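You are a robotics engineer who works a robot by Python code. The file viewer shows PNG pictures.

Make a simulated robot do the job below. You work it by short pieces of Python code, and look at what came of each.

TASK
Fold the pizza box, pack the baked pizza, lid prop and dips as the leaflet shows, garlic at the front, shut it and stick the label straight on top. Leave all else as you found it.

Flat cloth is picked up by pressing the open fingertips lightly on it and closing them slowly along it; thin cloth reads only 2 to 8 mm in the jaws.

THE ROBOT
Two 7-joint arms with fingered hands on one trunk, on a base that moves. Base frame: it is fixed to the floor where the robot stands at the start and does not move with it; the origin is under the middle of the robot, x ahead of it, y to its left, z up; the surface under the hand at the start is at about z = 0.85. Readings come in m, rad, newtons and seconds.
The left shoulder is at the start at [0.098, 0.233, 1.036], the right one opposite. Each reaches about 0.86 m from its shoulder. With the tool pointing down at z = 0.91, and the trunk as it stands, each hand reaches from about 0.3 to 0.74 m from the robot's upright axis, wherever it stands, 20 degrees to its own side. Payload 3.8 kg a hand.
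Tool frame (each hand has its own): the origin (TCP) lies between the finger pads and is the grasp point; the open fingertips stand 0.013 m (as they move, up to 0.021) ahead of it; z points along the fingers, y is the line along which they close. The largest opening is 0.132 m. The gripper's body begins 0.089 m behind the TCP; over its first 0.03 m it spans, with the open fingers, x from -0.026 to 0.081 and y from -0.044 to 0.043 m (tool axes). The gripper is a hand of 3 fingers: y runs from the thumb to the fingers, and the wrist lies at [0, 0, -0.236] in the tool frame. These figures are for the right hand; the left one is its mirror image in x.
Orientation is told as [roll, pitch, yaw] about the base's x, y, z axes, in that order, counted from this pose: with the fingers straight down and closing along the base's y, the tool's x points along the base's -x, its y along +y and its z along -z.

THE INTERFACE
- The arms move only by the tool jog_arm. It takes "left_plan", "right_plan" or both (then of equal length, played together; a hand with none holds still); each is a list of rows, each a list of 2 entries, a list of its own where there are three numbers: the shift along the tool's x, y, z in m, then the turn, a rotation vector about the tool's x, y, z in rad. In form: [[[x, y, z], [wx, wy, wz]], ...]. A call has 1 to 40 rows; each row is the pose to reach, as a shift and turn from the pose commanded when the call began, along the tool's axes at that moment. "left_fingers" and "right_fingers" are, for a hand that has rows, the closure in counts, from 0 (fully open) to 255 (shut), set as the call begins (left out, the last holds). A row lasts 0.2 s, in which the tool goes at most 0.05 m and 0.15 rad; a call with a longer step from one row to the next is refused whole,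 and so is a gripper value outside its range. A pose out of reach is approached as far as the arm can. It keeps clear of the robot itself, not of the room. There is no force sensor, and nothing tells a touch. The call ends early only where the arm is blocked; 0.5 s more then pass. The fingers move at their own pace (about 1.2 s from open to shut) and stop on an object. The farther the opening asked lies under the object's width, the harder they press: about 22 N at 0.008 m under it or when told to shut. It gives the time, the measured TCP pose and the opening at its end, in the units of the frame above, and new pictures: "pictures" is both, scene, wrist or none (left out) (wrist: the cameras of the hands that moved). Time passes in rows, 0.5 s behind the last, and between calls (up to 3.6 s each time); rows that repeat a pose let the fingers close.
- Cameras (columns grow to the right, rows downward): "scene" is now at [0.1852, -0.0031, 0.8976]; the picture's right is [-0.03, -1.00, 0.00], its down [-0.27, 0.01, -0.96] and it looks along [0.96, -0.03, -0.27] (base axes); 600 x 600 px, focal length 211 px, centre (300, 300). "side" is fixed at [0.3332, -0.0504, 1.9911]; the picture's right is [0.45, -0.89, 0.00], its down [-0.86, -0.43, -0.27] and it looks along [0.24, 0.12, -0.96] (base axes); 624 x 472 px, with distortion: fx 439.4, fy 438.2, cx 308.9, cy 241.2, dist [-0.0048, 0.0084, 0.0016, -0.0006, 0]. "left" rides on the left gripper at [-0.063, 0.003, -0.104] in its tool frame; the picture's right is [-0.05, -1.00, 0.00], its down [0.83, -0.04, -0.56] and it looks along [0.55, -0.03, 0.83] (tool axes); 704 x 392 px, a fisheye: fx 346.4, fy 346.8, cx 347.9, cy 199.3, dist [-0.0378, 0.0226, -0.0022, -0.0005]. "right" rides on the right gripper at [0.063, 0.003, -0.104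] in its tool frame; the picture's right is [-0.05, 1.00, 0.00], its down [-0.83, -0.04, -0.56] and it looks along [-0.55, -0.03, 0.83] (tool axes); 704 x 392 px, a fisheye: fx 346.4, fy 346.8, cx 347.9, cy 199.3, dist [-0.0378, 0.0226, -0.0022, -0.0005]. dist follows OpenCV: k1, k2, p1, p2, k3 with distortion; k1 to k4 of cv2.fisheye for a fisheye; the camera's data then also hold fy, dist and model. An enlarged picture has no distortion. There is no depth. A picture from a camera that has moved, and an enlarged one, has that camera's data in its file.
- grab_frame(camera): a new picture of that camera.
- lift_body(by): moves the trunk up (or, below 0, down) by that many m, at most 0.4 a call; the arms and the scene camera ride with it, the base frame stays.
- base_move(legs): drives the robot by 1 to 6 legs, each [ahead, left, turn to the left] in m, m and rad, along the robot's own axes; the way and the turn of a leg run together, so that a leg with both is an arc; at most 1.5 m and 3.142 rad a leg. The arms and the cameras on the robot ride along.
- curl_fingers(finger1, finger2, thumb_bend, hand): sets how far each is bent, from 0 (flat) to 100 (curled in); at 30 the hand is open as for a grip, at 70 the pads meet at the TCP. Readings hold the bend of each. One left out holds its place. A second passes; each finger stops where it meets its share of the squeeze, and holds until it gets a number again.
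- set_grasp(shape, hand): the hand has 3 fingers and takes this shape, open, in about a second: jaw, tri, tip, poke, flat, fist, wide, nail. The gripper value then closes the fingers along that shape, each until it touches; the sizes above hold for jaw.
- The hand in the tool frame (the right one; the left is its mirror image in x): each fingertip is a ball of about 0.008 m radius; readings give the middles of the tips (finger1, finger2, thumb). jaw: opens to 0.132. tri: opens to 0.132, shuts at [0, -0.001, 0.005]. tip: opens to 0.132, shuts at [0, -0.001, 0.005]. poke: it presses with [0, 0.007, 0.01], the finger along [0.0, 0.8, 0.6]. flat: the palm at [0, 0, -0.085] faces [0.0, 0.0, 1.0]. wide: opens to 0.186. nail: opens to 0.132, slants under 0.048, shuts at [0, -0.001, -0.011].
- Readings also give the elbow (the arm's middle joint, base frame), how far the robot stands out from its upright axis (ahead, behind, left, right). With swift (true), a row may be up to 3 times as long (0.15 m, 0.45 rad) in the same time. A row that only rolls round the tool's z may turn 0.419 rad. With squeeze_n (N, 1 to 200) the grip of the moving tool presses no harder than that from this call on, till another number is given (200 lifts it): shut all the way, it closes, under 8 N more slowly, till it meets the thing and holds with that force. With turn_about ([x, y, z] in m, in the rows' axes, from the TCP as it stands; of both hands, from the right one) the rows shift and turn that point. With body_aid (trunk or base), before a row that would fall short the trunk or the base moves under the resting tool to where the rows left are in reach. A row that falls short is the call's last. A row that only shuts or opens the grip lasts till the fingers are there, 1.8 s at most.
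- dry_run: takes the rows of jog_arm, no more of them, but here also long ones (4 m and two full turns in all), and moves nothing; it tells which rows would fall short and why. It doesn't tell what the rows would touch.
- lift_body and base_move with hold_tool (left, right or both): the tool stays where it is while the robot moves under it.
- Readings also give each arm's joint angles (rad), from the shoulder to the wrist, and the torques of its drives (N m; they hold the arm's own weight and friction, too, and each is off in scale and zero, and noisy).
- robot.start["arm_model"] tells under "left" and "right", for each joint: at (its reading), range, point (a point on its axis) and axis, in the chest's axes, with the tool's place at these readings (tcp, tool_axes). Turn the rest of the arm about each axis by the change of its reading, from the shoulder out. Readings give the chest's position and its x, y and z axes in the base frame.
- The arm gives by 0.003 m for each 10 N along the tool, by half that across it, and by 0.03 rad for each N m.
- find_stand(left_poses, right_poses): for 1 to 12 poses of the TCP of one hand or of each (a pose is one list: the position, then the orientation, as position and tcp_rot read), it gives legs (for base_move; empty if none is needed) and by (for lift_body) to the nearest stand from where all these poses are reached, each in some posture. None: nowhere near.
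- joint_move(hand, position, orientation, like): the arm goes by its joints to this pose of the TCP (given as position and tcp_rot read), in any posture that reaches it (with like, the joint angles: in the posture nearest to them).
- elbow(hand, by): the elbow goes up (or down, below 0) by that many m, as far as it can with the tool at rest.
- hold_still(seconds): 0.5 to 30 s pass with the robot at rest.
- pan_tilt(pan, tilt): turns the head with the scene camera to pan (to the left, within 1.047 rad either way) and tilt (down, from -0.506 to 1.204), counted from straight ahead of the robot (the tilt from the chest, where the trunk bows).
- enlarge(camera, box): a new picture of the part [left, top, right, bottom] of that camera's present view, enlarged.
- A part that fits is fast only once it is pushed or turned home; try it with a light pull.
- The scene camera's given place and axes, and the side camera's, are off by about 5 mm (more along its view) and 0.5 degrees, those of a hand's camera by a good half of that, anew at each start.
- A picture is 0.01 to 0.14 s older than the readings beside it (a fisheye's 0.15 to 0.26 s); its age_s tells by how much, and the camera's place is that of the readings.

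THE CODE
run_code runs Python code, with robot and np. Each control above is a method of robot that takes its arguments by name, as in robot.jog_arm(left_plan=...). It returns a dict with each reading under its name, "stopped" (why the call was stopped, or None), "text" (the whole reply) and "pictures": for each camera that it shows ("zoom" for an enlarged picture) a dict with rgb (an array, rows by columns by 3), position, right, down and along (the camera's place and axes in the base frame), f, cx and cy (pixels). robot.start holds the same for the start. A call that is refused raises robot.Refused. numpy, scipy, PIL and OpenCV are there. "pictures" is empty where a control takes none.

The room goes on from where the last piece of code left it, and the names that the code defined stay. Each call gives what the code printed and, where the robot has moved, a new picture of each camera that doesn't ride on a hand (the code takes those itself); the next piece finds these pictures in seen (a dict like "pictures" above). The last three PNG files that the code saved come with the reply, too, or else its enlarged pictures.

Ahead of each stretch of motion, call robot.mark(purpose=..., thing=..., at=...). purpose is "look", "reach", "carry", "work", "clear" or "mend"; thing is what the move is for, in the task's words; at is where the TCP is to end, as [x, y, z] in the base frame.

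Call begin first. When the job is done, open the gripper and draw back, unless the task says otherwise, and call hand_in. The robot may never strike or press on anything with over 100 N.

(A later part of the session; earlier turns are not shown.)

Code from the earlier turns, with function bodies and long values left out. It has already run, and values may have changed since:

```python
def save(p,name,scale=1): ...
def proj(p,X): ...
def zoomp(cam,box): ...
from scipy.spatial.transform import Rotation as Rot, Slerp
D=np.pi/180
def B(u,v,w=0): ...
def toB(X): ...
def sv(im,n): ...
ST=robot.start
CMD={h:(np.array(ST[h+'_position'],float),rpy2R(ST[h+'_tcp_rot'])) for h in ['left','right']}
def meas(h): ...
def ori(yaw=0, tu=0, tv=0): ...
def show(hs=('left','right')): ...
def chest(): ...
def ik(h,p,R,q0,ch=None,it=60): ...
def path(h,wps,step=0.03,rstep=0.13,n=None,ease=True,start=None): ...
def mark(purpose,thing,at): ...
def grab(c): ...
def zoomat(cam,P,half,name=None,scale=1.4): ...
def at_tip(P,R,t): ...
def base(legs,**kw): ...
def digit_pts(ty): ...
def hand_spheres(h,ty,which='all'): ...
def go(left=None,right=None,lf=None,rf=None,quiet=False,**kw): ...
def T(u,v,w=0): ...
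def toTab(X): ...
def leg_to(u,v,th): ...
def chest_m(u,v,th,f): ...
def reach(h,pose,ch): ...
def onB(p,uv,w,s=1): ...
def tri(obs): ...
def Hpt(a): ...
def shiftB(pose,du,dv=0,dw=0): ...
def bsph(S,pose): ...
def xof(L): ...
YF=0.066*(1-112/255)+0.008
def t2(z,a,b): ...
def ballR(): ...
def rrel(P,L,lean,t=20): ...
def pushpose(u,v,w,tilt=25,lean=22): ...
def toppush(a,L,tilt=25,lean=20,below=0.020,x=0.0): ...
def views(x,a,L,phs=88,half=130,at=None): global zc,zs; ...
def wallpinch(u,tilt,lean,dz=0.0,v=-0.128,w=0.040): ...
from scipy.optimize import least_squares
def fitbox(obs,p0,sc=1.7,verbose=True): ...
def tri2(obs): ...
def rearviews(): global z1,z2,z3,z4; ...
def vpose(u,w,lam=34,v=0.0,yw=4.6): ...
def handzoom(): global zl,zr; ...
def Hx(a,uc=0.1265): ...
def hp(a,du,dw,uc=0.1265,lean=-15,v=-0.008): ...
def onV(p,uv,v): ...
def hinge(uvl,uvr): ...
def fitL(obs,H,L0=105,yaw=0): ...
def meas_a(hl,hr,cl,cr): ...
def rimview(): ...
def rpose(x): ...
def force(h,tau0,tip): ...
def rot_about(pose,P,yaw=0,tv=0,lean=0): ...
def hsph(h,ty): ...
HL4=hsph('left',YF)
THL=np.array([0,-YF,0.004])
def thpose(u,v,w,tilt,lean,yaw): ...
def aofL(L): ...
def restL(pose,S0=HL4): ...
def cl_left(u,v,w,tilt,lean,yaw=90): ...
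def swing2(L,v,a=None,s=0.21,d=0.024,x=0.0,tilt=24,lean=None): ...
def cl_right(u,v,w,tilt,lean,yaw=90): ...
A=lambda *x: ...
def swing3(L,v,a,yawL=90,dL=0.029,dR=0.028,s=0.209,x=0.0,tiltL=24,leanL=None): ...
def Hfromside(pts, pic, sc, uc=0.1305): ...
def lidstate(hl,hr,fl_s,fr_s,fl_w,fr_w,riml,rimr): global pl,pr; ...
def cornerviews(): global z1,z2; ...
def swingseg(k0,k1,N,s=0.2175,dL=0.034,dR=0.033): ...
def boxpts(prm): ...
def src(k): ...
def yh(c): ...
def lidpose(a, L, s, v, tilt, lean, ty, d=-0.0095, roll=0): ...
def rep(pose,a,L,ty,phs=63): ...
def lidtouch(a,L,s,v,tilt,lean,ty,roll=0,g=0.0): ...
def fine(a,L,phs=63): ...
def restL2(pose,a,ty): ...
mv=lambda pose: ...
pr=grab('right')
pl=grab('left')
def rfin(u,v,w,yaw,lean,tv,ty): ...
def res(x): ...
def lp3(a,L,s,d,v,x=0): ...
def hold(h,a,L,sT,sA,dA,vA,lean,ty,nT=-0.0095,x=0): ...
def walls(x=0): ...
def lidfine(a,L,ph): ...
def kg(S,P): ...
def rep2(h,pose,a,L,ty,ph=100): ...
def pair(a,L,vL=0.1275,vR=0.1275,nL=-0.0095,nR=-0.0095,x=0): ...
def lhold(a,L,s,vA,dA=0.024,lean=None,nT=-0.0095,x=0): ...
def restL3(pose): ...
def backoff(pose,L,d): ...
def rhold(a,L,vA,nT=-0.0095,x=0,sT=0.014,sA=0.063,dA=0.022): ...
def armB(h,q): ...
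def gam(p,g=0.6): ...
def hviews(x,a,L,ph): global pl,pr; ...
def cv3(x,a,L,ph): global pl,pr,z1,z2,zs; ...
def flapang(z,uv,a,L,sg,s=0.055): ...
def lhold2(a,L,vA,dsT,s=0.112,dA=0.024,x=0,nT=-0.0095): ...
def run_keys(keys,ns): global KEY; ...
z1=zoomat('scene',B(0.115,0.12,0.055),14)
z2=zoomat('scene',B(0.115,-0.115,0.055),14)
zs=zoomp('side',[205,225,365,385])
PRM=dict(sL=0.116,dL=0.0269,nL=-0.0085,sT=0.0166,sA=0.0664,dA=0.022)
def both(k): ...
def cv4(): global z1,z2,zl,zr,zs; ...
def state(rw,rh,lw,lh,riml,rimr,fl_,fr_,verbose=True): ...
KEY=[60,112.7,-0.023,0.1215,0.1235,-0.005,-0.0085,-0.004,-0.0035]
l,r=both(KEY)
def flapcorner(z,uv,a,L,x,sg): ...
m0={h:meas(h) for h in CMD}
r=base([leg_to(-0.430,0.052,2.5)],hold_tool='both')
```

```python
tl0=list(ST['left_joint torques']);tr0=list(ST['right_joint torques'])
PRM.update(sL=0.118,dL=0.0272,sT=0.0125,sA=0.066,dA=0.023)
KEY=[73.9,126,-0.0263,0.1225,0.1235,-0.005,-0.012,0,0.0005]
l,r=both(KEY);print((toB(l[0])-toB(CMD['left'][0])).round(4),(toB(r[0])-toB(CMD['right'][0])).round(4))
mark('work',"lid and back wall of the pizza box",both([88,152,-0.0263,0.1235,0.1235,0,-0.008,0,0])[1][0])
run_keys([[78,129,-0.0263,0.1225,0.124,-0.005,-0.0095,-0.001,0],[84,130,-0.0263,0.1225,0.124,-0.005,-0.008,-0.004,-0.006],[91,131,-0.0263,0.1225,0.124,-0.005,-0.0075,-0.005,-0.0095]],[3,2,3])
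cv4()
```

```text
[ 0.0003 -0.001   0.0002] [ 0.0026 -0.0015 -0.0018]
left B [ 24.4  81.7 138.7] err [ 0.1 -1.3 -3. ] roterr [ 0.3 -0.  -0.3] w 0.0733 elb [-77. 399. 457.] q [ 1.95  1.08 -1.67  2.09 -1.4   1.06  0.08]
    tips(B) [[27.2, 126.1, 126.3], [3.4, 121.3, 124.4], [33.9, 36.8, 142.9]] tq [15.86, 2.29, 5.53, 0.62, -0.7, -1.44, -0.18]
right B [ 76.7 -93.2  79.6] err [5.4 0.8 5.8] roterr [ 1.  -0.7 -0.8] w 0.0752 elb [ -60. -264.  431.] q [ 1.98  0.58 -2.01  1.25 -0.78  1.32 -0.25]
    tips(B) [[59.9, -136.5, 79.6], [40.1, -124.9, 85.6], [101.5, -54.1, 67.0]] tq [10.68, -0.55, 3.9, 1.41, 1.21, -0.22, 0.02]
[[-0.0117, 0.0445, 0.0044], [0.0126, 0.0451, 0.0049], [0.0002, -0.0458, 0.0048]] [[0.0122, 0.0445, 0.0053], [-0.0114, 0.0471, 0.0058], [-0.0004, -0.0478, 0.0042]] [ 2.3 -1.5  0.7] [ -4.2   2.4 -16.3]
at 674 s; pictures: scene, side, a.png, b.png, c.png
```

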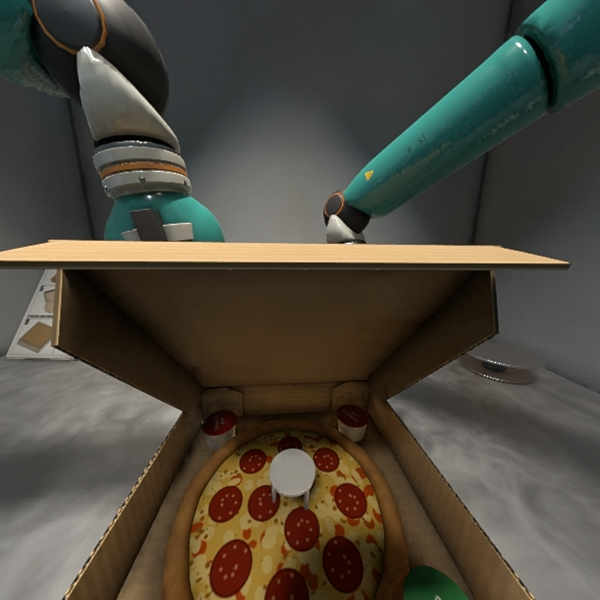

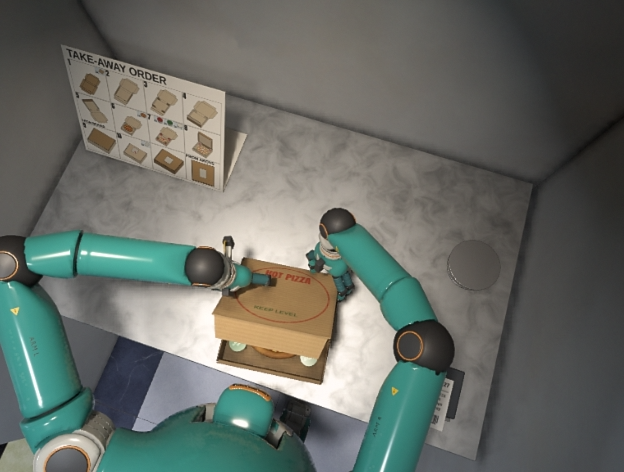

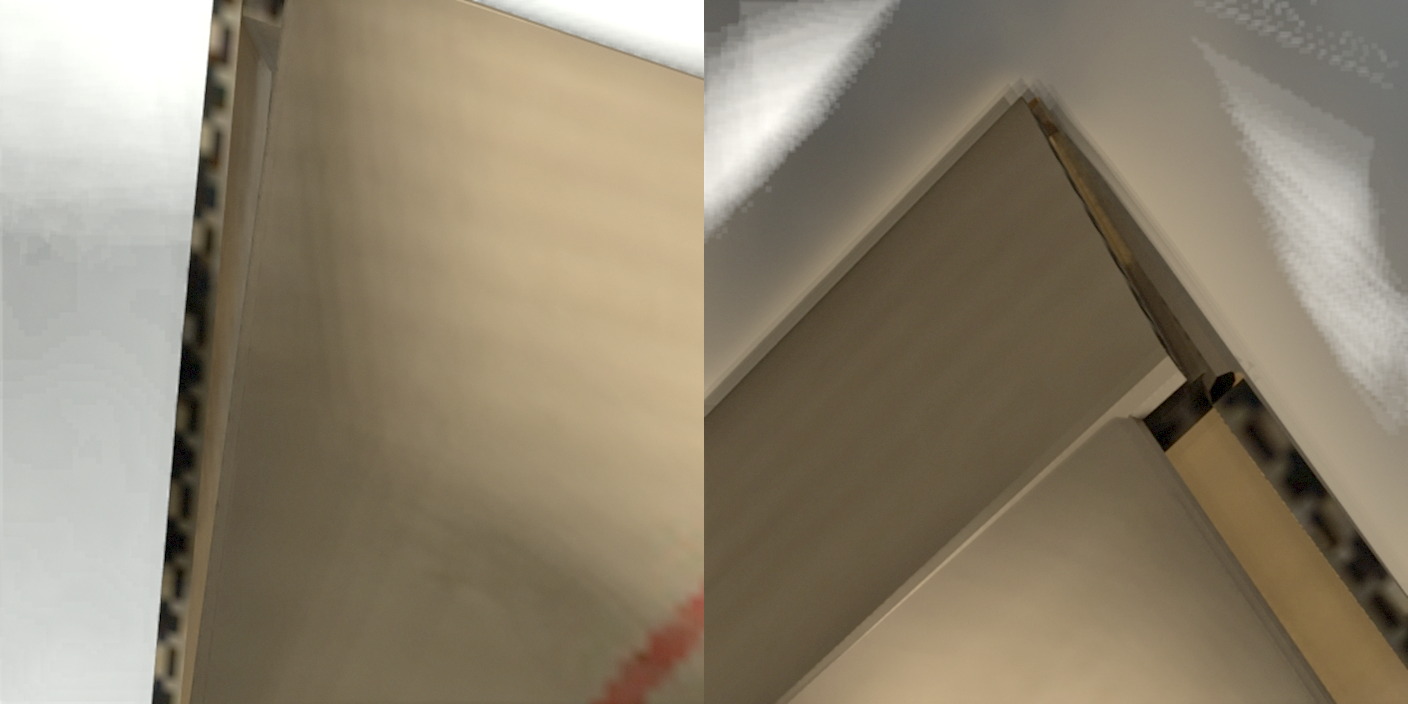

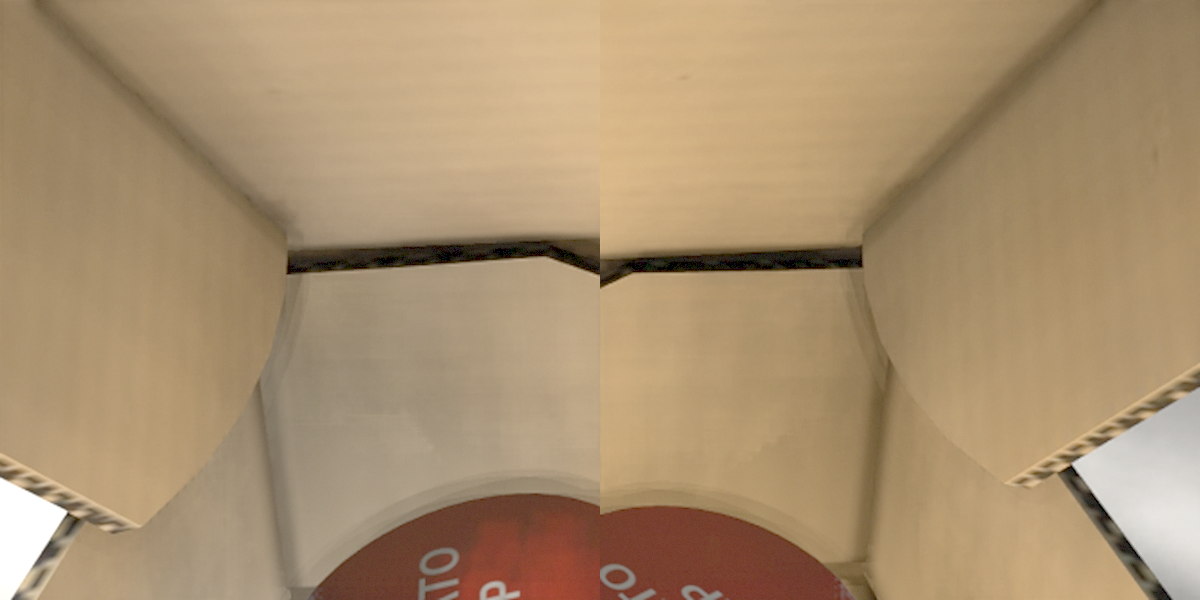

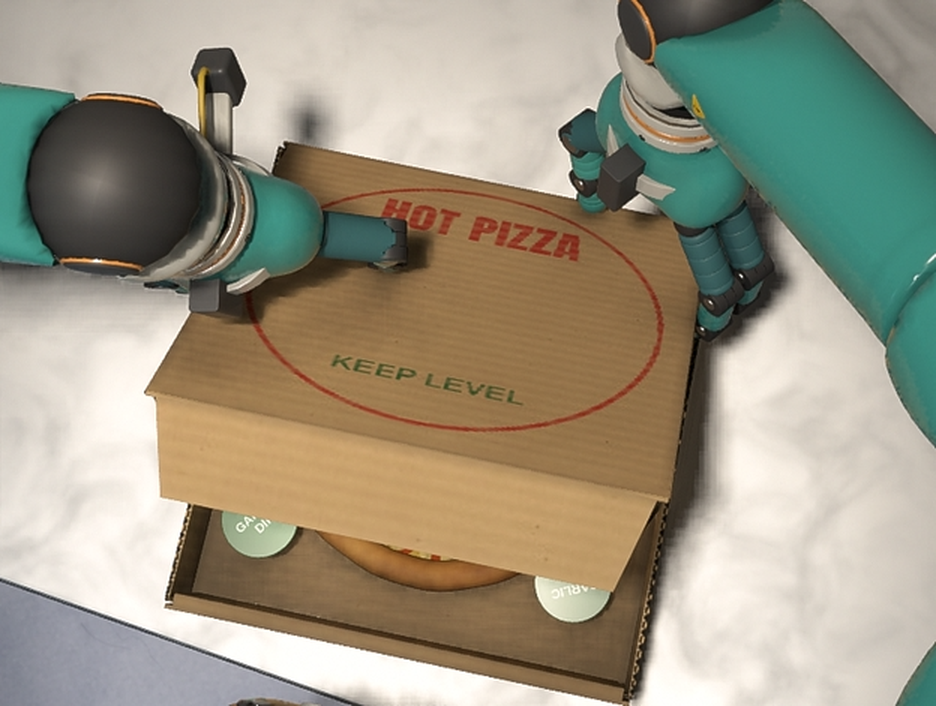

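```python
run_keys([[91,150,-0.0263,0.1228,0.1245,-0.006,-0.0078,-0.005,-0.0085]],[9])
def cv5():
    global z1,z2,zs,pl,pr
    x=KEY[2];pl=grab('left');pr=grab('right');sv(np.vstack([gam(pl,0.7)['rgb'],gam(pr,0.7)['rgb']]),'a.png')
    z1=zoomat('scene',B(0.05+x,0.115,0.05),50);z2=zoomat('scene',B(0.05+x,-0.115,0.05),50);sv(np.hstack([gam(z1,0.45)['rgb'],gam(z2,0.45)['rgb']]),'b.png')
    zs=zoomp('side',[200,230,360,390]);save(zs,'c.png',1.5)
cv5()
```

```text
left B [  3.5  83.  108.8] err [ 0.7 -0.3 -1.4] roterr [ 0.4 -0.1 -0.1] w 0.0727 elb [-78. 420. 436.] q [ 1.87  1.14 -1.69  2.23 -1.6   0.93  0.13]
    tips(B) [[10.1, 126.0, 93.2], [-12.5, 121.8, 90.4], [9.6, 38.2, 117.1]] tq [14.79, 2.27, 5.08, 1.45, -0.7, -1.28, -0.21]
right B [ 69.9 -93.4  70.3] err [5.7 1.4 5.9] roterr [ 0.9 -0.7 -0.9] w 0.0743 elb [ -79. -303.  465.] q [ 2.07  0.73 -2.07  1.62 -0.97  0.94 -0.04]
    tips(B) [[53.2, -136.2, 62.9], [33.3, -122.8, 65.0], [97.5, -54.3, 67.2]] tq [10.3, -0.73, 5.07, 1.44, 1.33, 0.03, -0.19]
[[-0.0117, 0.0445, 0.0044], [0.0114, 0.044, 0.0052], [0.0002, -0.0458, 0.0048]] [[0.0122, 0.0445, 0.0053], [-0.0119, 0.0454, 0.0055], [-0.0004, -0.0478, 0.0042]] [ 1.3 -1.1 -0.8] [ -2.6   4.7 -16.1]
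at 676 s; pictures: scene, side, a.png, b.png, c.png
```

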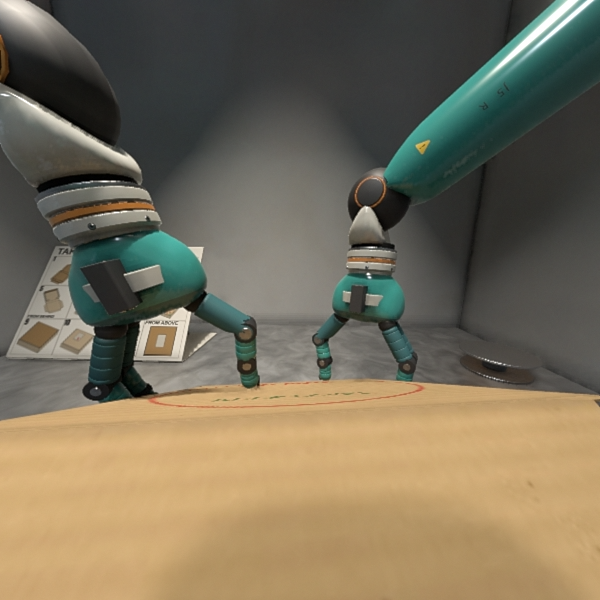

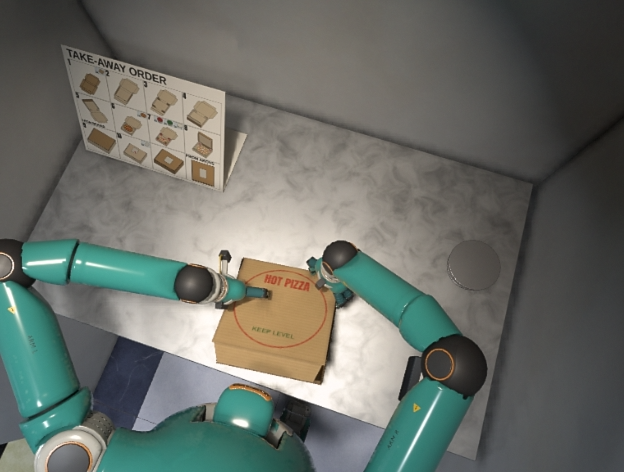

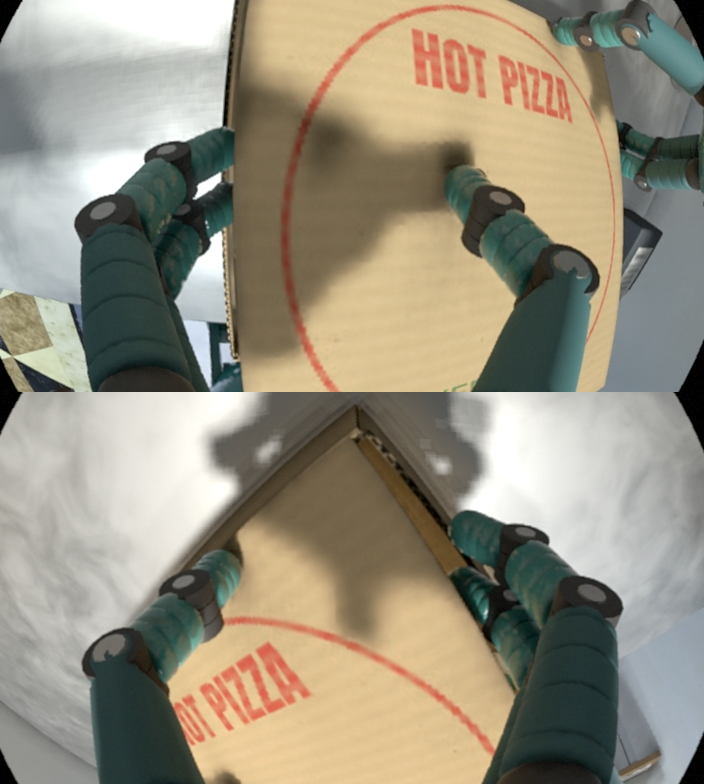

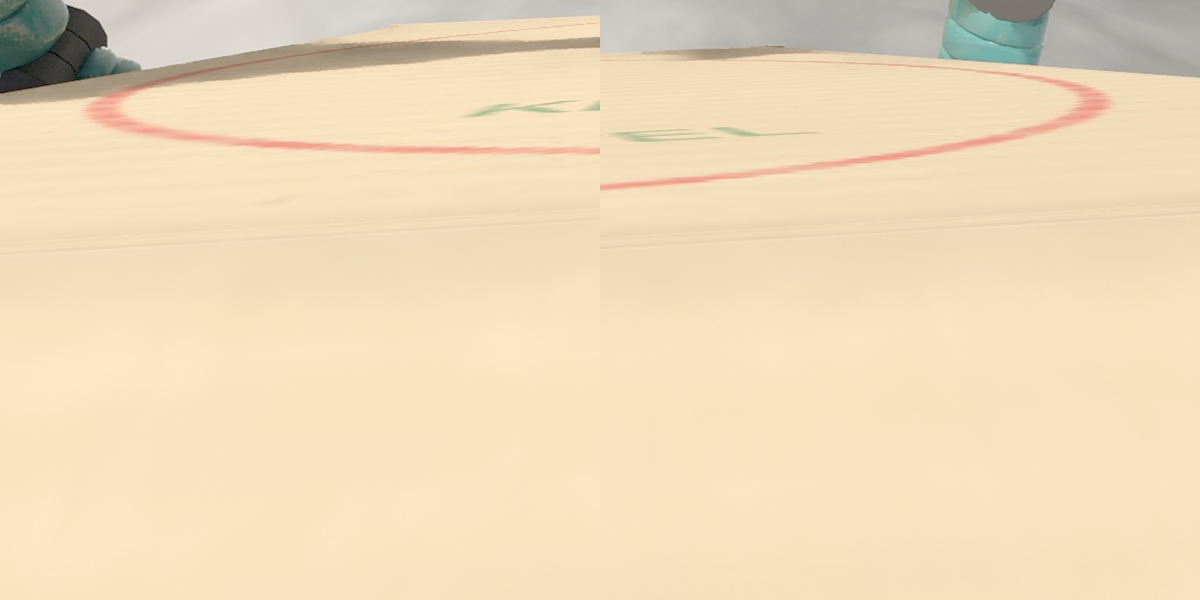

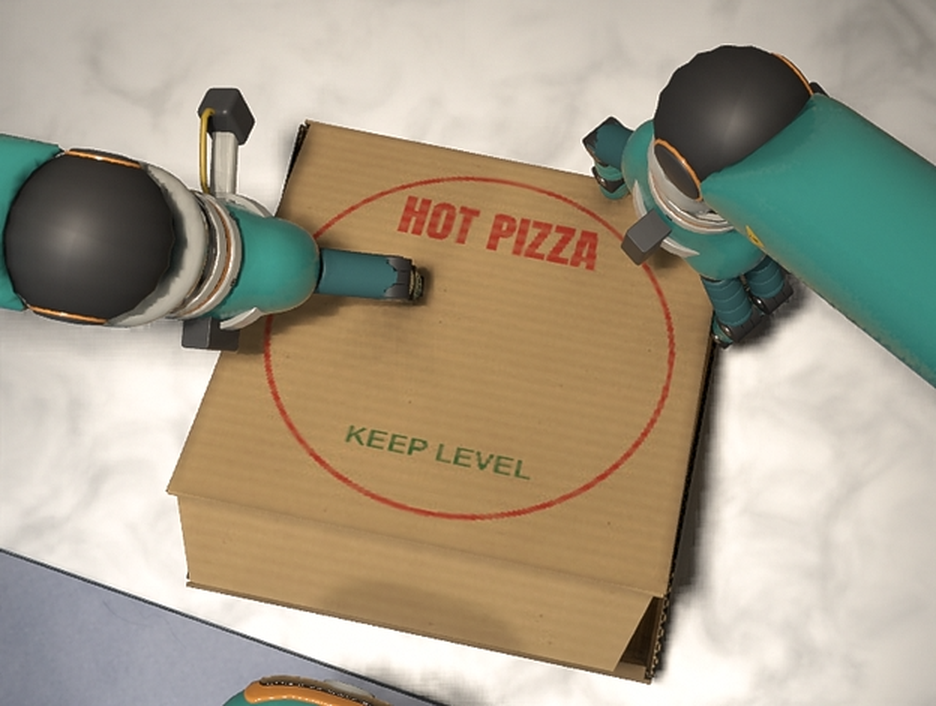

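```python
cr=CMD['right'];Pth=cr[0]+cr[1]@A(0,-YF,0.004)
R1=rot_about(cr,Pth,yaw=21,tv=-5);R2=shiftB(R1,-0.001,0,-0.0015)
lh=lambda L,v:lhold2(91,L,v,-0.006,s=PRM['sL'],dA=PRM['dL'],x=-0.0263,nT=PRM['nL'])
PL=path('left',[lh(151.5,0.147)],n=6);PR=path('right',[R1],n=6)
PL+=path('left',[lh(158,0.148),lh(165,0.149)],n=8,start=PL[-1]);PR+=path('right',[R2],n=8,start=R1)
mark('work','lid of the pizza box',PL[-1][0])
go(left=PL,right=PR);print(ST['left_fingertips'],ST['right_fingertips'],force('left',tl0,THL)[0],force('right',tr0,A(0,-0.045,0.004))[0])
cv5();sv(np.hstack([gam(zoomat('left',B(0.0,0.128,0.054),130),0.6)['rgb'],gam(zoomat('right',B(0.06,-0.128,0.054),130),0.6)['rgb']]),'b.png')
```

```text
left B [ -6.2 106.3  79. ] err [ 0.1 -3.  -2.4] roterr [-0.  -0.1 -0.1] w 0.0749 elb [-97. 454. 415.] q [ 1.76  1.23 -1.73  2.26 -1.65  0.81 -0.04]
    tips(B) [[4.6, 146.8, 60.3], [-18.9, 146.1, 57.0], [-4.1, 61.7, 90.2]] tq [12.38, 3.15, 3.42, 2.2, -0.29, -0.06, -0.3]
right B [ 83.1 -97.2  72.8] err [5.1 4.  6.7] roterr [ 1.6 -0.9 -0.5] w 0.0732 elb [ -73. -285.  463.] q [ 2.06  0.66 -2.05  1.55 -1.04  1.04 -0.36]
    tips(B) [[83.3, -143.5, 68.8], [59.7, -138.1, 69.6], [94.4, -53.0, 67.7]] tq [9.26, 1.3, 2.0, 1.3, 0.55, 1.09, -0.21]
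[[-0.0118, 0.0441, 0.0049], [0.0119, 0.0453, 0.0057], [-0.0001, -0.0458, 0.0049]] [[0.0122, 0.0445, 0.0053], [-0.0119, 0.0454, 0.0055], [-0.0003, -0.0458, 0.0033]] [-2.1  4.7  0. ] [ -2.1  -1.4 -17. ]
at 679 s; pictures: scene, side, a.png, c.png, b.png
```

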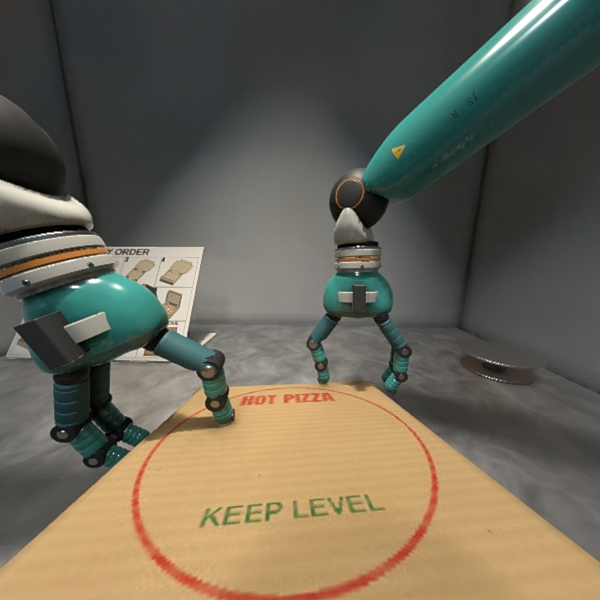

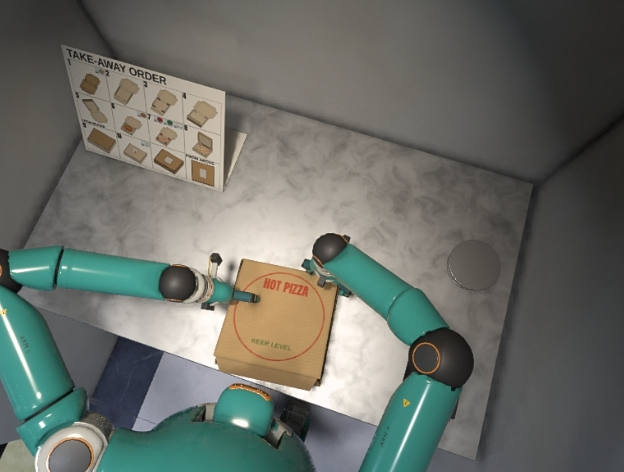

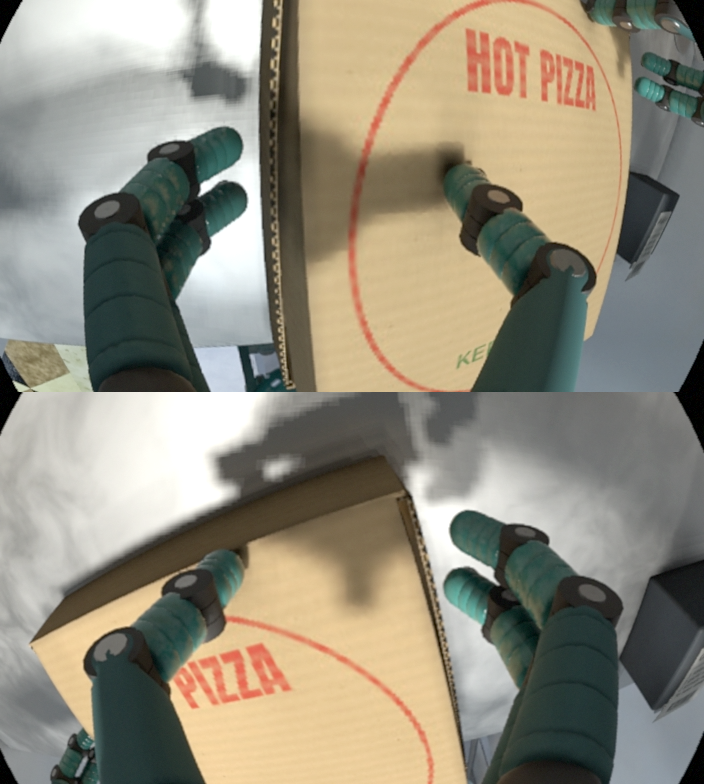

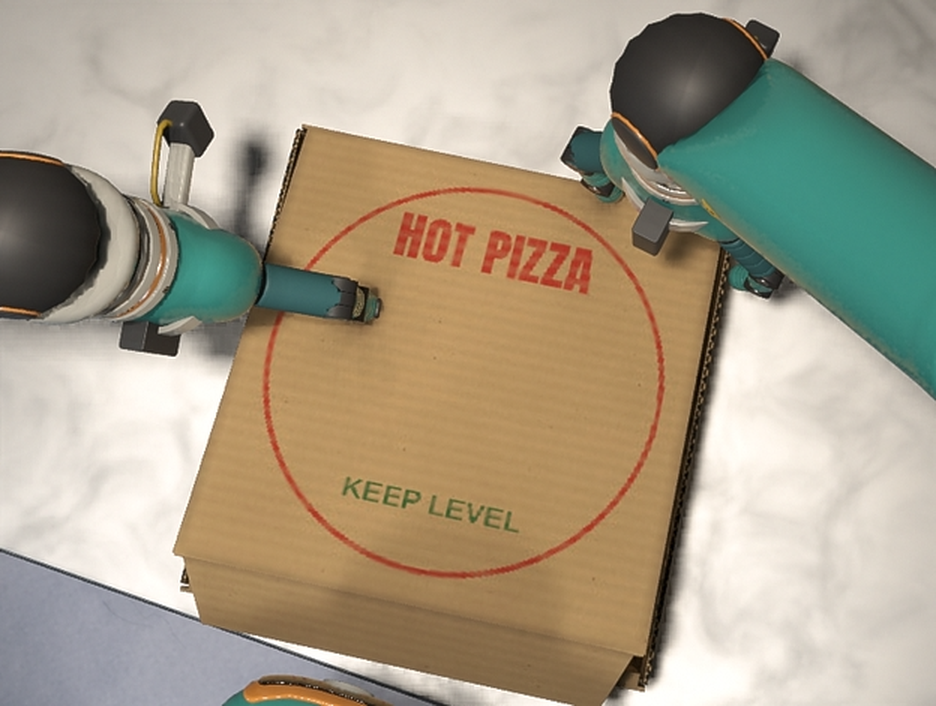

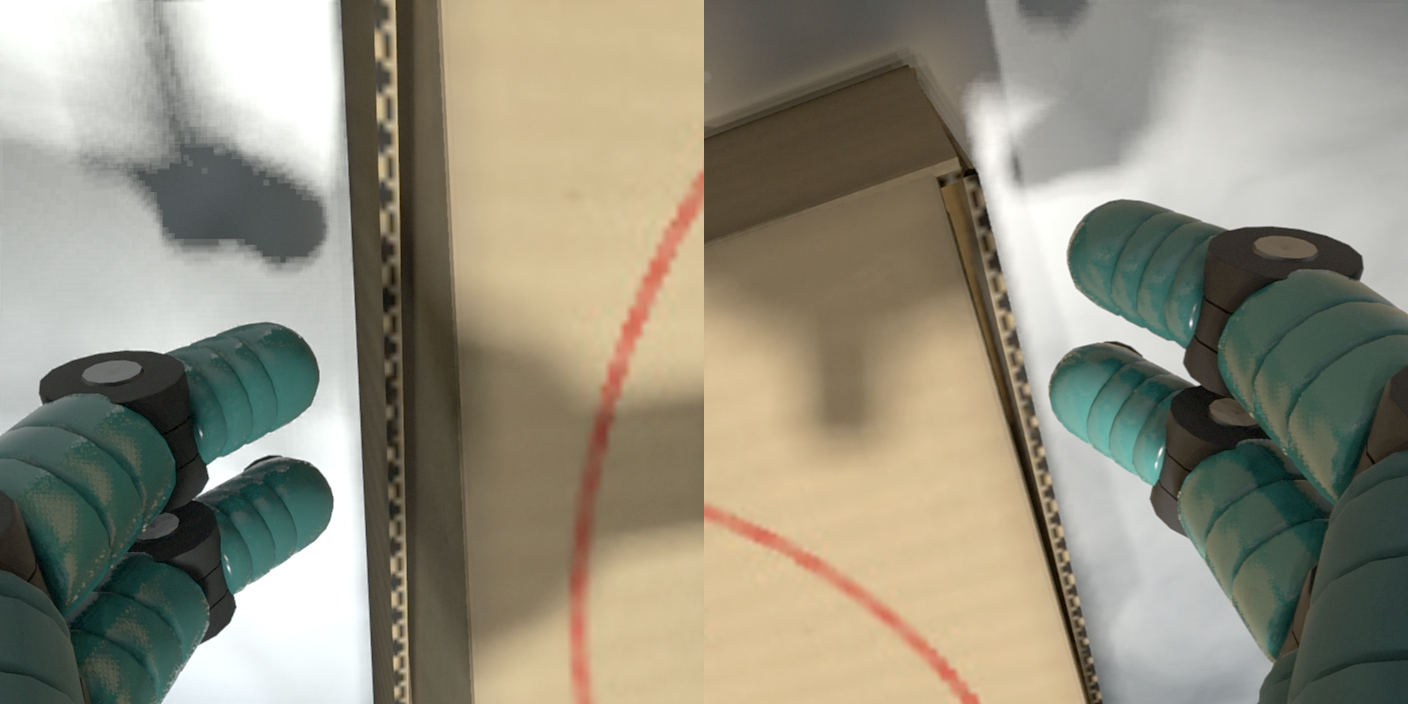

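```python
zs=zoomp('side',[200,255,350,405]);save(zs,'a.png',1.6)
z1=zoomp('side',[205,335,255,385]);z2=zoomp('side',[290,355,340,405]);sv(np.hstack([gam(z1,0.7)['rgb'],gam(z2,0.7)['rgb']]),'b.png')
print('scene cam',toB(seen['scene']['position']).round(3),'head',toB(chest()[0]+chest()[1]@A(0.185,0,-0.09)).round(3),'shoulder',toB(T(*reach('left',CMD['left'],chest())[1])).round(3))
for c in (60,85,112): print(c,np.round(digit_pts(yh(c)),3).tolist())
print(z1['rgb'].shape,zs['rgb'].shape)
```

```text
scene cam [-0.181  0.003  0.238] head [-0.228  0.006  0.211] shoulder [-0.342  0.247  0.356]
60 [[0.027, -0.088], [0.063, -0.048], [0.06, -0.015], [0.058, 0.005]]
85 [[0.027, -0.088], [0.062, -0.048], [0.056, -0.015], [0.052, 0.005]]
112 [[0.027, -0.088], [0.06, -0.046], [0.052, -0.014], [0.045, 0.005]]
(471, 624, 3) (471, 624, 3)
at 679 s; pictures: a.png, b.png
```

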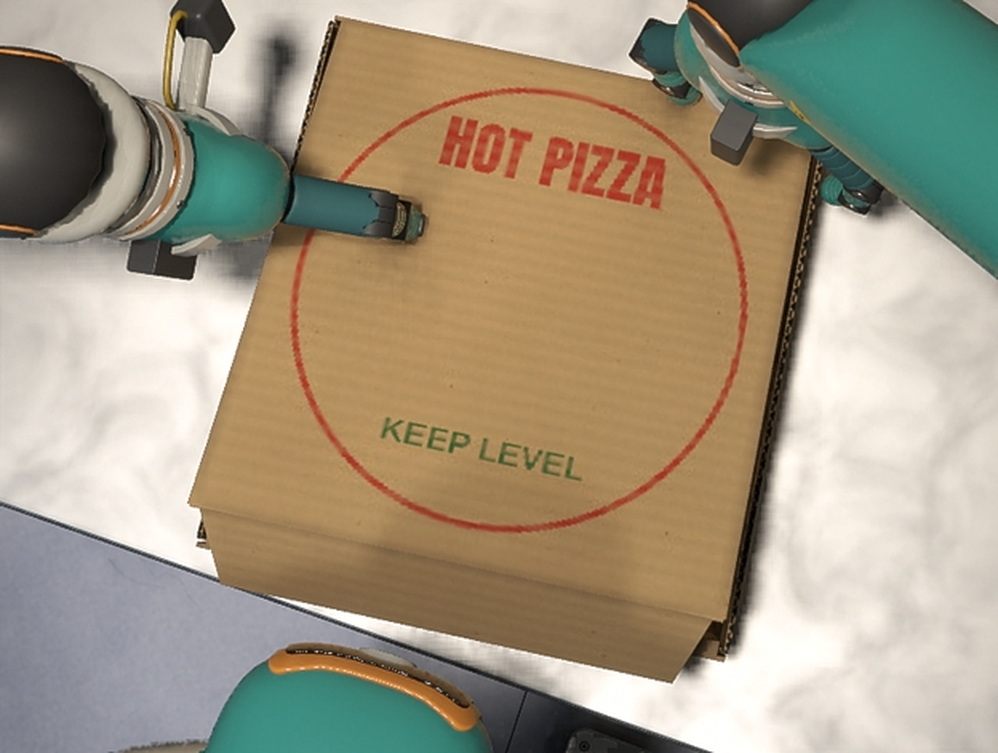

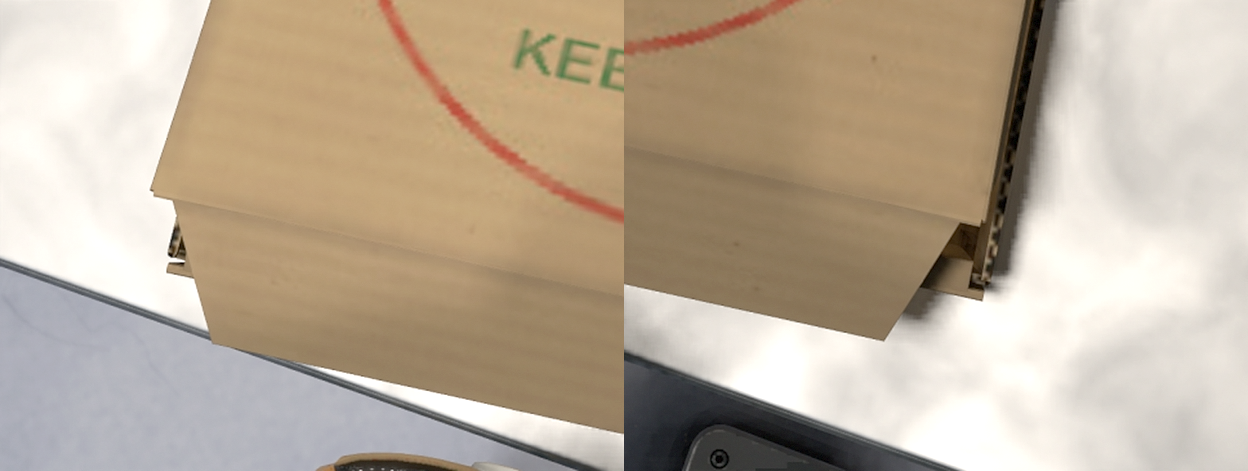

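```python
print('rim outer',onB(z1,(166,272),0.058).round(4),onB(z2,(359,300),0.058).round(4),'rim inner R',onB(z2,(345,260),0.058).round(4))
print('hinge L',onB(zs,(336,16),0.057,1.6).round(4))
for w in (0.11,0.115):print(w,'fold',onB(z1,(152,192),w).round(4),onB(z2,(357,224),w).round(4))
for w in (0.075,0.08):print(w,'tip',onB(z1,(212,343),w).round(4),onB(z2,(261,340),w).round(4))
XB=-0.0295
def fcloud(L,ph,x=XB):
    H=Hpt(90)+A(x,0);e=A(np.cos(L*D),np.sin(L*D));n=A(-e[1],e[0]);F=H+0.2525*e;P=lambda q,v:A(q[0],v,q[1]);vs=np.linspace(-0.11,0.11,75)
    return {'lid':np.array([P(H+s*e,v) for s in np.arange(0.05,0.2535,0.0025) for v in vs]),'ff':np.array([P(F+d*(e*np.cos(ph*D)+n*np.sin(ph*D)),v) for d in np.arange(0,0.046,0.0025) for v in vs]),'rim':np.array([A(x+u,v,0.0565) for u in (-0.131,-0.128,-0.125) for v in vs])}
def fpose(L,ph,d,v,lean,ty,tilt=0,x=XB,off=0.0):
    H=Hpt(90)+A(x,0);e=A(np.cos(L*D),np.sin(L*D));n=A(-e[1],e[0]);f=e*np.cos(ph*D)+n*np.sin(ph*D);o=e*np.sin(ph*D)-n*np.cos(ph*D)
    Q=H+0.2525*e+d*f+(0.0095+off)*o
    return at_tip(B(Q[0],v,Q[1]),ori(90,lean,-tilt),[0,ty,0.005])
hd=toB(chest()[0]+chest()[1]@A(0.185,0,-0.09))
for c in (112,140):
  ty=yh(c)
  for L,ph,ln,v in ((167,62,10,0.06),(167,103,12,0.06),(171.5,103,16,0.06),(167,103,18,0.06),(171.5,103,22,0.06)):
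    P=fpose(L,ph,0.024,v,ln,ty);fc=fcloud(L,ph);Sf,St,Sb=[bsph(hand_spheres('left',ty,w),P) for w in ('fingers','thumb','body')];q,e,pts=ik('left',*P,ST['left_joint angles'])
    S=np.r_[Sf,Sb[:-1]];print(c,L,ph,ln,'f-flap %.1f f-lid %.1f f-rim %.1f thumb %.1f head %.0f d %.3f e %.3f'%(kg(Sf,fc['ff']),kg(Sf,fc['lid']),kg(Sf,fc['rim']),kg(St,fc['lid']),((np.linalg.norm(S[:,:3]-hd,axis=1)-S[:,3]).min()-0.062)*1e3,reach('left',P,chest())[0],e),q.round(1))
```

```text
rim outer [-0.1674  0.1238  0.058 ] [-0.1637 -0.1315  0.058 ] rim inner R [-0.1552 -0.1261  0.058 ]
hinge L [0.0971 0.1258 0.057 ]
0.11 fold [-0.1481  0.1216  0.11  ] [-0.145  -0.1257  0.11  ]
0.115 fold [-0.1479  0.1206  0.115 ] [-0.1449 -0.1255  0.115 ]
0.075 tip [-0.1805  0.1046  0.075 ] [-0.1773 -0.1095  0.075 ]
0.08 tip [-0.1802  0.1037  0.08  ] [-0.177  -0.1094  0.08  ]
112 167 62 10 f-flap 0.1 f-lid 16.3 f-rim 35.8 thumb 9.0 head -5 d 0.256 e 0.000 [ 2.4  0.7 -2.   2.5 -1.6  0.8  2.2]
112 167 103 12 f-flap 0.1 f-lid 11.1 f-rim 22.8 thumb 3.0 head -0 d 0.260 e 0.000 [ 1.9  0.8 -1.6  2.5 -1.7  1.3  2.2]
112 171.5 103 16 f-flap 0.1 f-lid 10.9 f-rim 2.7 thumb 2.3 head -10 d 0.251 e 0.001 [ 2.8  0.2 -2.4  2.5 -2.1  0.3  3. ]
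112 167 103 18 f-flap 0.1 f-lid 12.9 f-rim 22.8 thumb 11.4 head -11 d 0.244 e 0.006 [ 2.9  0.2 -2.4  2.5 -1.9  0.2  2.8]
112 171.5 103 22 f-flap 0.1 f-lid 12.7 f-rim 2.7 thumb 10.7 head -19 d 0.236 e 0.013 [ 2.9  0.1 -2.3  2.5 -2.1  0.4  3. ]
140 167 62 10 f-flap 0.1 f-lid 16.3 f-rim 35.8 thumb 3.3 head -11 d 0.252 e 0.000 [ 2.9  0.3 -2.4  2.5 -1.3  0.2  2.1]
140 167 103 12 f-flap 0.1 f-lid 12.8 f-rim 22.8 thumb -3.1 head -6 d 0.256 e 0.000 [ 2.5  0.6 -2.1  2.5 -1.7  0.7  2.3]
140 171.5 103 16 f-flap 0.1 f-lid 12.6 f-rim 2.7 thumb -3.7 head -15 d 0.246 e 0.005 [ 2.8  0.2 -2.4  2.5 -2.1  0.3  3. ]
140 167 103 18 f-flap 0.1 f-lid 14.0 f-rim 22.8 thumb 3.9 head -16 d 0.240 e 0.009 [ 2.9  0.2 -2.4  2.5 -1.9  0.2  2.8]
140 171.5 103 22 f-flap 0.1 f-lid 13.9 f-rim 2.7 thumb 3.4 head -24 d 0.232 e 0.016 [ 2.9  0.1 -2.3  2.5 -2.   0.4  3. ]
at 679 s; pictures: none, as the robot has not moved
```

```python
XB=-0.0325
for stn in ((-0.50,0.052,2.5),(-0.52,0.05,2.5),(-0.535,0.05,2.5)):
    ch=chest_m(*stn,1.0);hd=toB(ch[0]+ch[1]@A(0.185,0,-0.09));print(stn,'right d %.3f left now d %.3f'%(reach('right',CMD['right'],ch)[0],reach('left',CMD['left'],ch)[0]))
    for L,ph,ln,v in ((166,59,8,0.035),(171.5,103,15,0.035)):
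        P=fpose(L,ph,0.024,v,ln,YF,x=XB);S=bsph(HL4,P);q,e,pts=ik('left',*P,ST['left_joint angles'],ch)
        print('  ',L,'head %.0f d %.3f e %.3f'%(((np.linalg.norm(S[:,:3]-hd,axis=1)-S[:,3]).min()-0.062)*1e3,reach('left',P,ch)[0],e),q.round(1),toTab(pts[3]).round(2))
zz=zoomat('side',T(-0.13,-0.33,0.06),60);save(zz,'a.png',1.4)
```

```text
(-0.5, 0.052, 2.5) right d 0.549 left now d 0.389
   166 head 43 d 0.331 e 0.000 [ 2.   0.8 -1.6  2.2 -1.6  1.3  1.9] [-0.18  0.38  0.44]
   171.5 head 38 d 0.320 e 0.000 [ 1.8  0.7 -1.5  2.3 -1.8  1.4  2. ] [-0.17  0.37  0.4 ]
(-0.52, 0.05, 2.5) right d 0.569 left now d 0.409
   166 head 61 d 0.347 e 0.000 [ 1.9  0.8 -1.6  2.2 -1.5  1.3  1.8] [-0.2   0.38  0.44]
   171.5 head 58 d 0.335 e 0.000 [ 1.8  0.7 -1.6  2.2 -1.8  1.4  2. ] [-0.19  0.38  0.4 ]
(-0.535, 0.05, 2.5) right d 0.583 left now d 0.424
   166 head 75 d 0.359 e 0.000 [ 1.9  0.8 -1.6  2.1 -1.5  1.3  1.8] [-0.22  0.38  0.44]
   171.5 head 72 d 0.347 e 0.000 [ 1.8  0.7 -1.6  2.2 -1.8  1.3  1.9] [-0.21  0.38  0.4 ]
at 679 s; pictures: a.png
```

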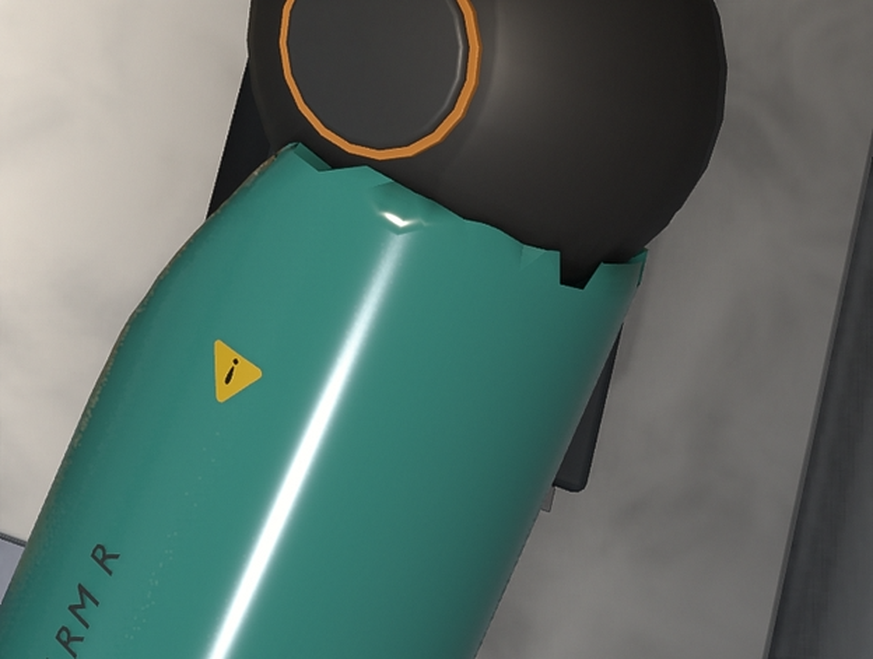

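```python
keep={h:CMD[h] for h in CMD};m0={h:meas(h) for h in CMD}
mark('reach',"lid's front flap",fpose(166,59,0.024,0.035,8,YF,x=XB)[0])
r=base([leg_to(-0.515,0.05,2.5)],hold_tool='both');show()
print({h:(toB(meas(h)[0])-toB(m0[h][0])).round(4) for h in CMD})
zs=zoomp('side',[200,255,350,405]);save(zs,'a.png',1.6);zc=zoomat('scene',B(-0.08,0,0.06),170);save(zc,'b.png',1.7)
```

```text
stopped: None
stand [-0.514  0.048] 2.2 out [0.654, 0.28, 0.507, 0.322]
left B [ -4.8 107.2  80.4] err [0. 0. 0.] roterr [0. 0. 0.] w 0.0743 elb [-163.  433.  405.] q [ 1.74  1.12 -1.69  1.92 -1.42  0.84 -0.36]
    tips(B) [[5.9, 147.7, 61.7], [-17.6, 147.0, 58.5], [-3.0, 62.8, 92.6]] tq [15.36, 3.44, 4.4, 1.78, -0.37, -0.24, -0.19]
right B [ 80.2 -97.9  72.3] err [0. 0. 0.] roterr [0. 0. 0.] w 0.0733 elb [-142. -245.  411.] q [ 1.93  0.51 -1.97  1.04 -0.98  1.23 -0.64]
    tips(B) [[80.4, -144.2, 68.6], [56.9, -138.9, 69.5], [91.4, -53.7, 66.9]] tq [12.16, 3.71, 1.99, -0.51, -0.19, 0.76, -0.13]
{'left': array([0.0014, 0.0009, 0.0014]), 'right': array([-0.0029, -0.0007, -0.0005])}
at 682 s; pictures: scene, side, a.png, b.png
```

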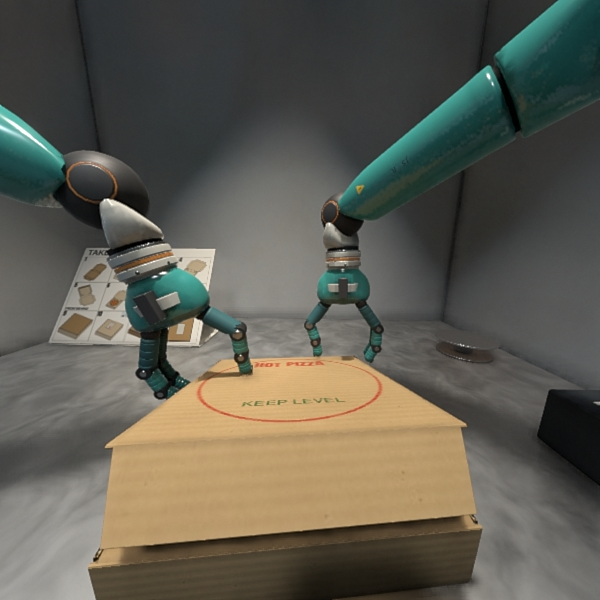

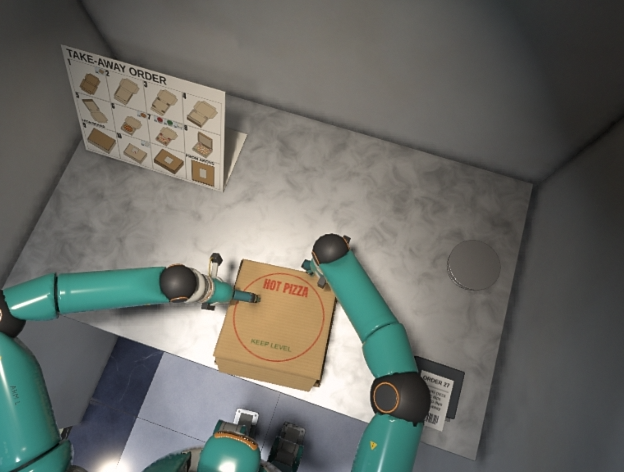

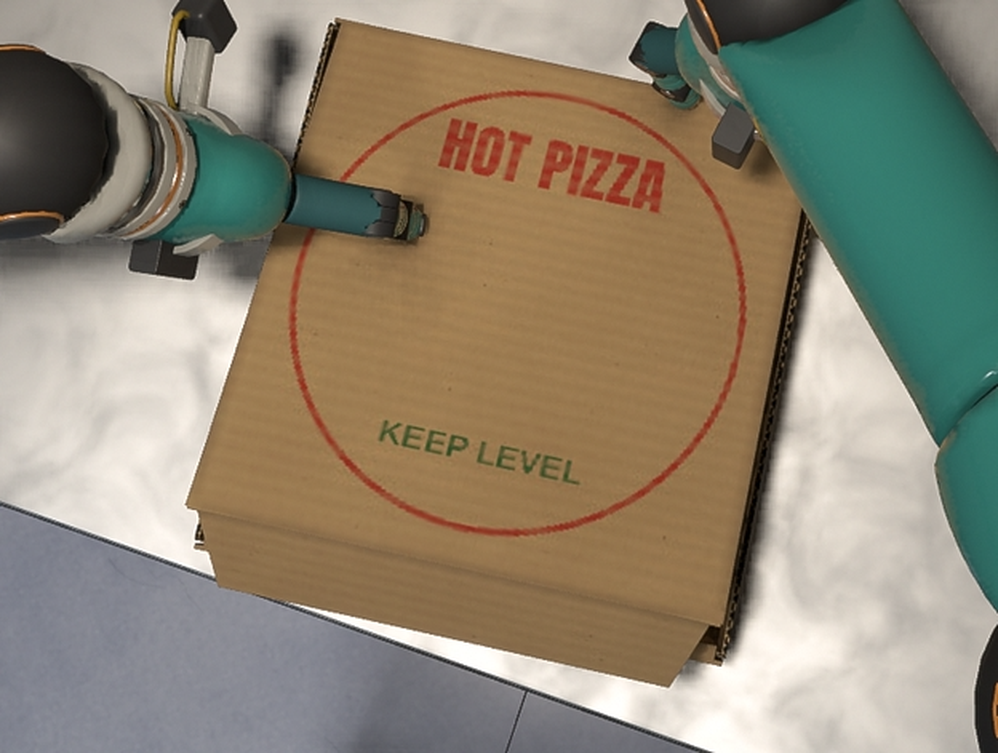

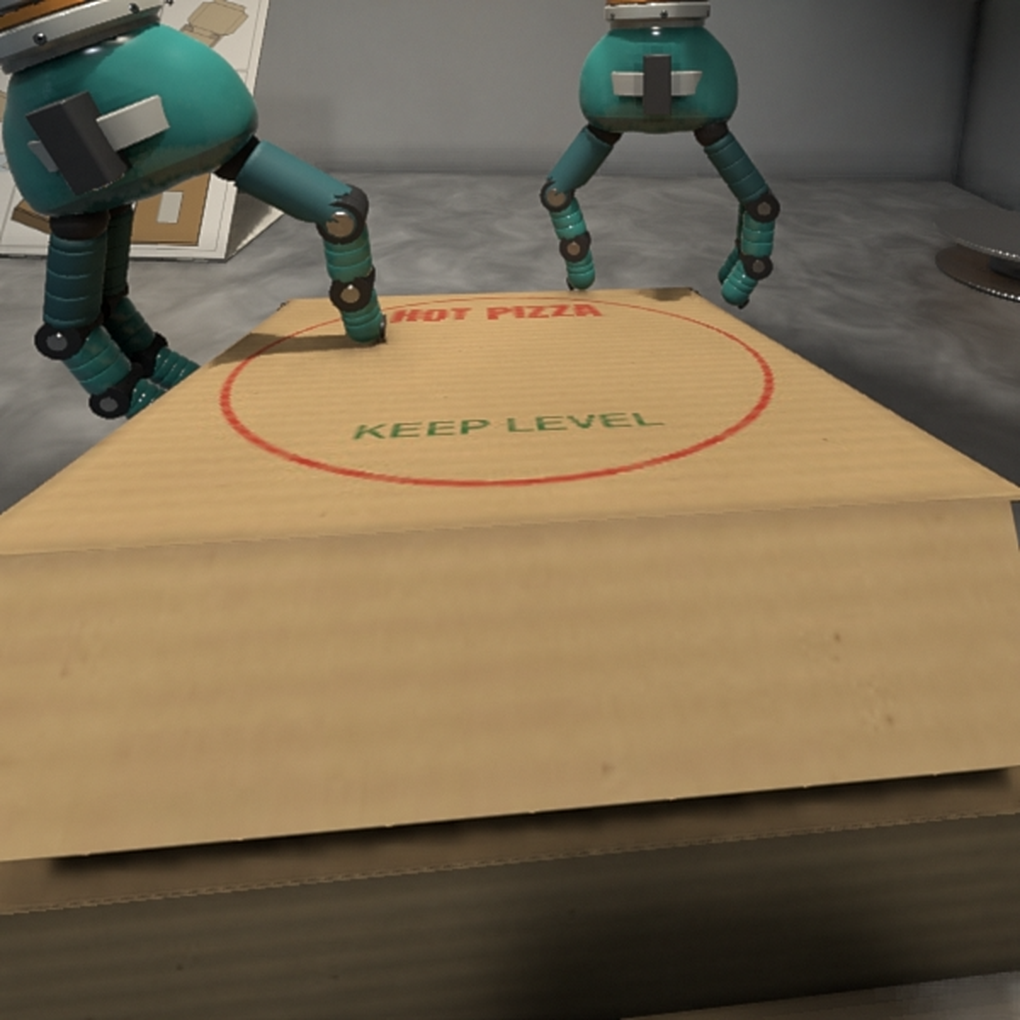

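```python
sc=seen['scene']
for nm,a_,b_ in (('foldL',(106,446),(187,507)),('foldR',(466,426),(724,626)),('tipL',(101,548),(218,586)),('tipR',(475,513),(669,686)),('rimL',(88,568),(194,549)),('rimR',(482,529),(722,665))):
    print(nm,*tri([(sc,A(*a_)),(zs,A(*b_)/1.6)]))
CMD['right']=(keep['right'][0]+meas('right')[0]-m0['right'][0],keep['right'][1])
```

```text
foldL [-0.1495  0.1199  0.1232] [0.0009 0.0009]
foldR [-0.1451 -0.1245  0.1181] [0.0019 0.0019]
tipL [-0.1808  0.103   0.0922] [0.0009 0.0009]
tipR [-0.1768 -0.1069  0.0868] [0.0015 0.0015]
rimL [-0.1692  0.1253  0.0583] [0.0012 0.0012]
rimR [-0.1643 -0.1297  0.0511] [0.0013 0.0013]
at 682 s; pictures: none, as the robot has not moved
```

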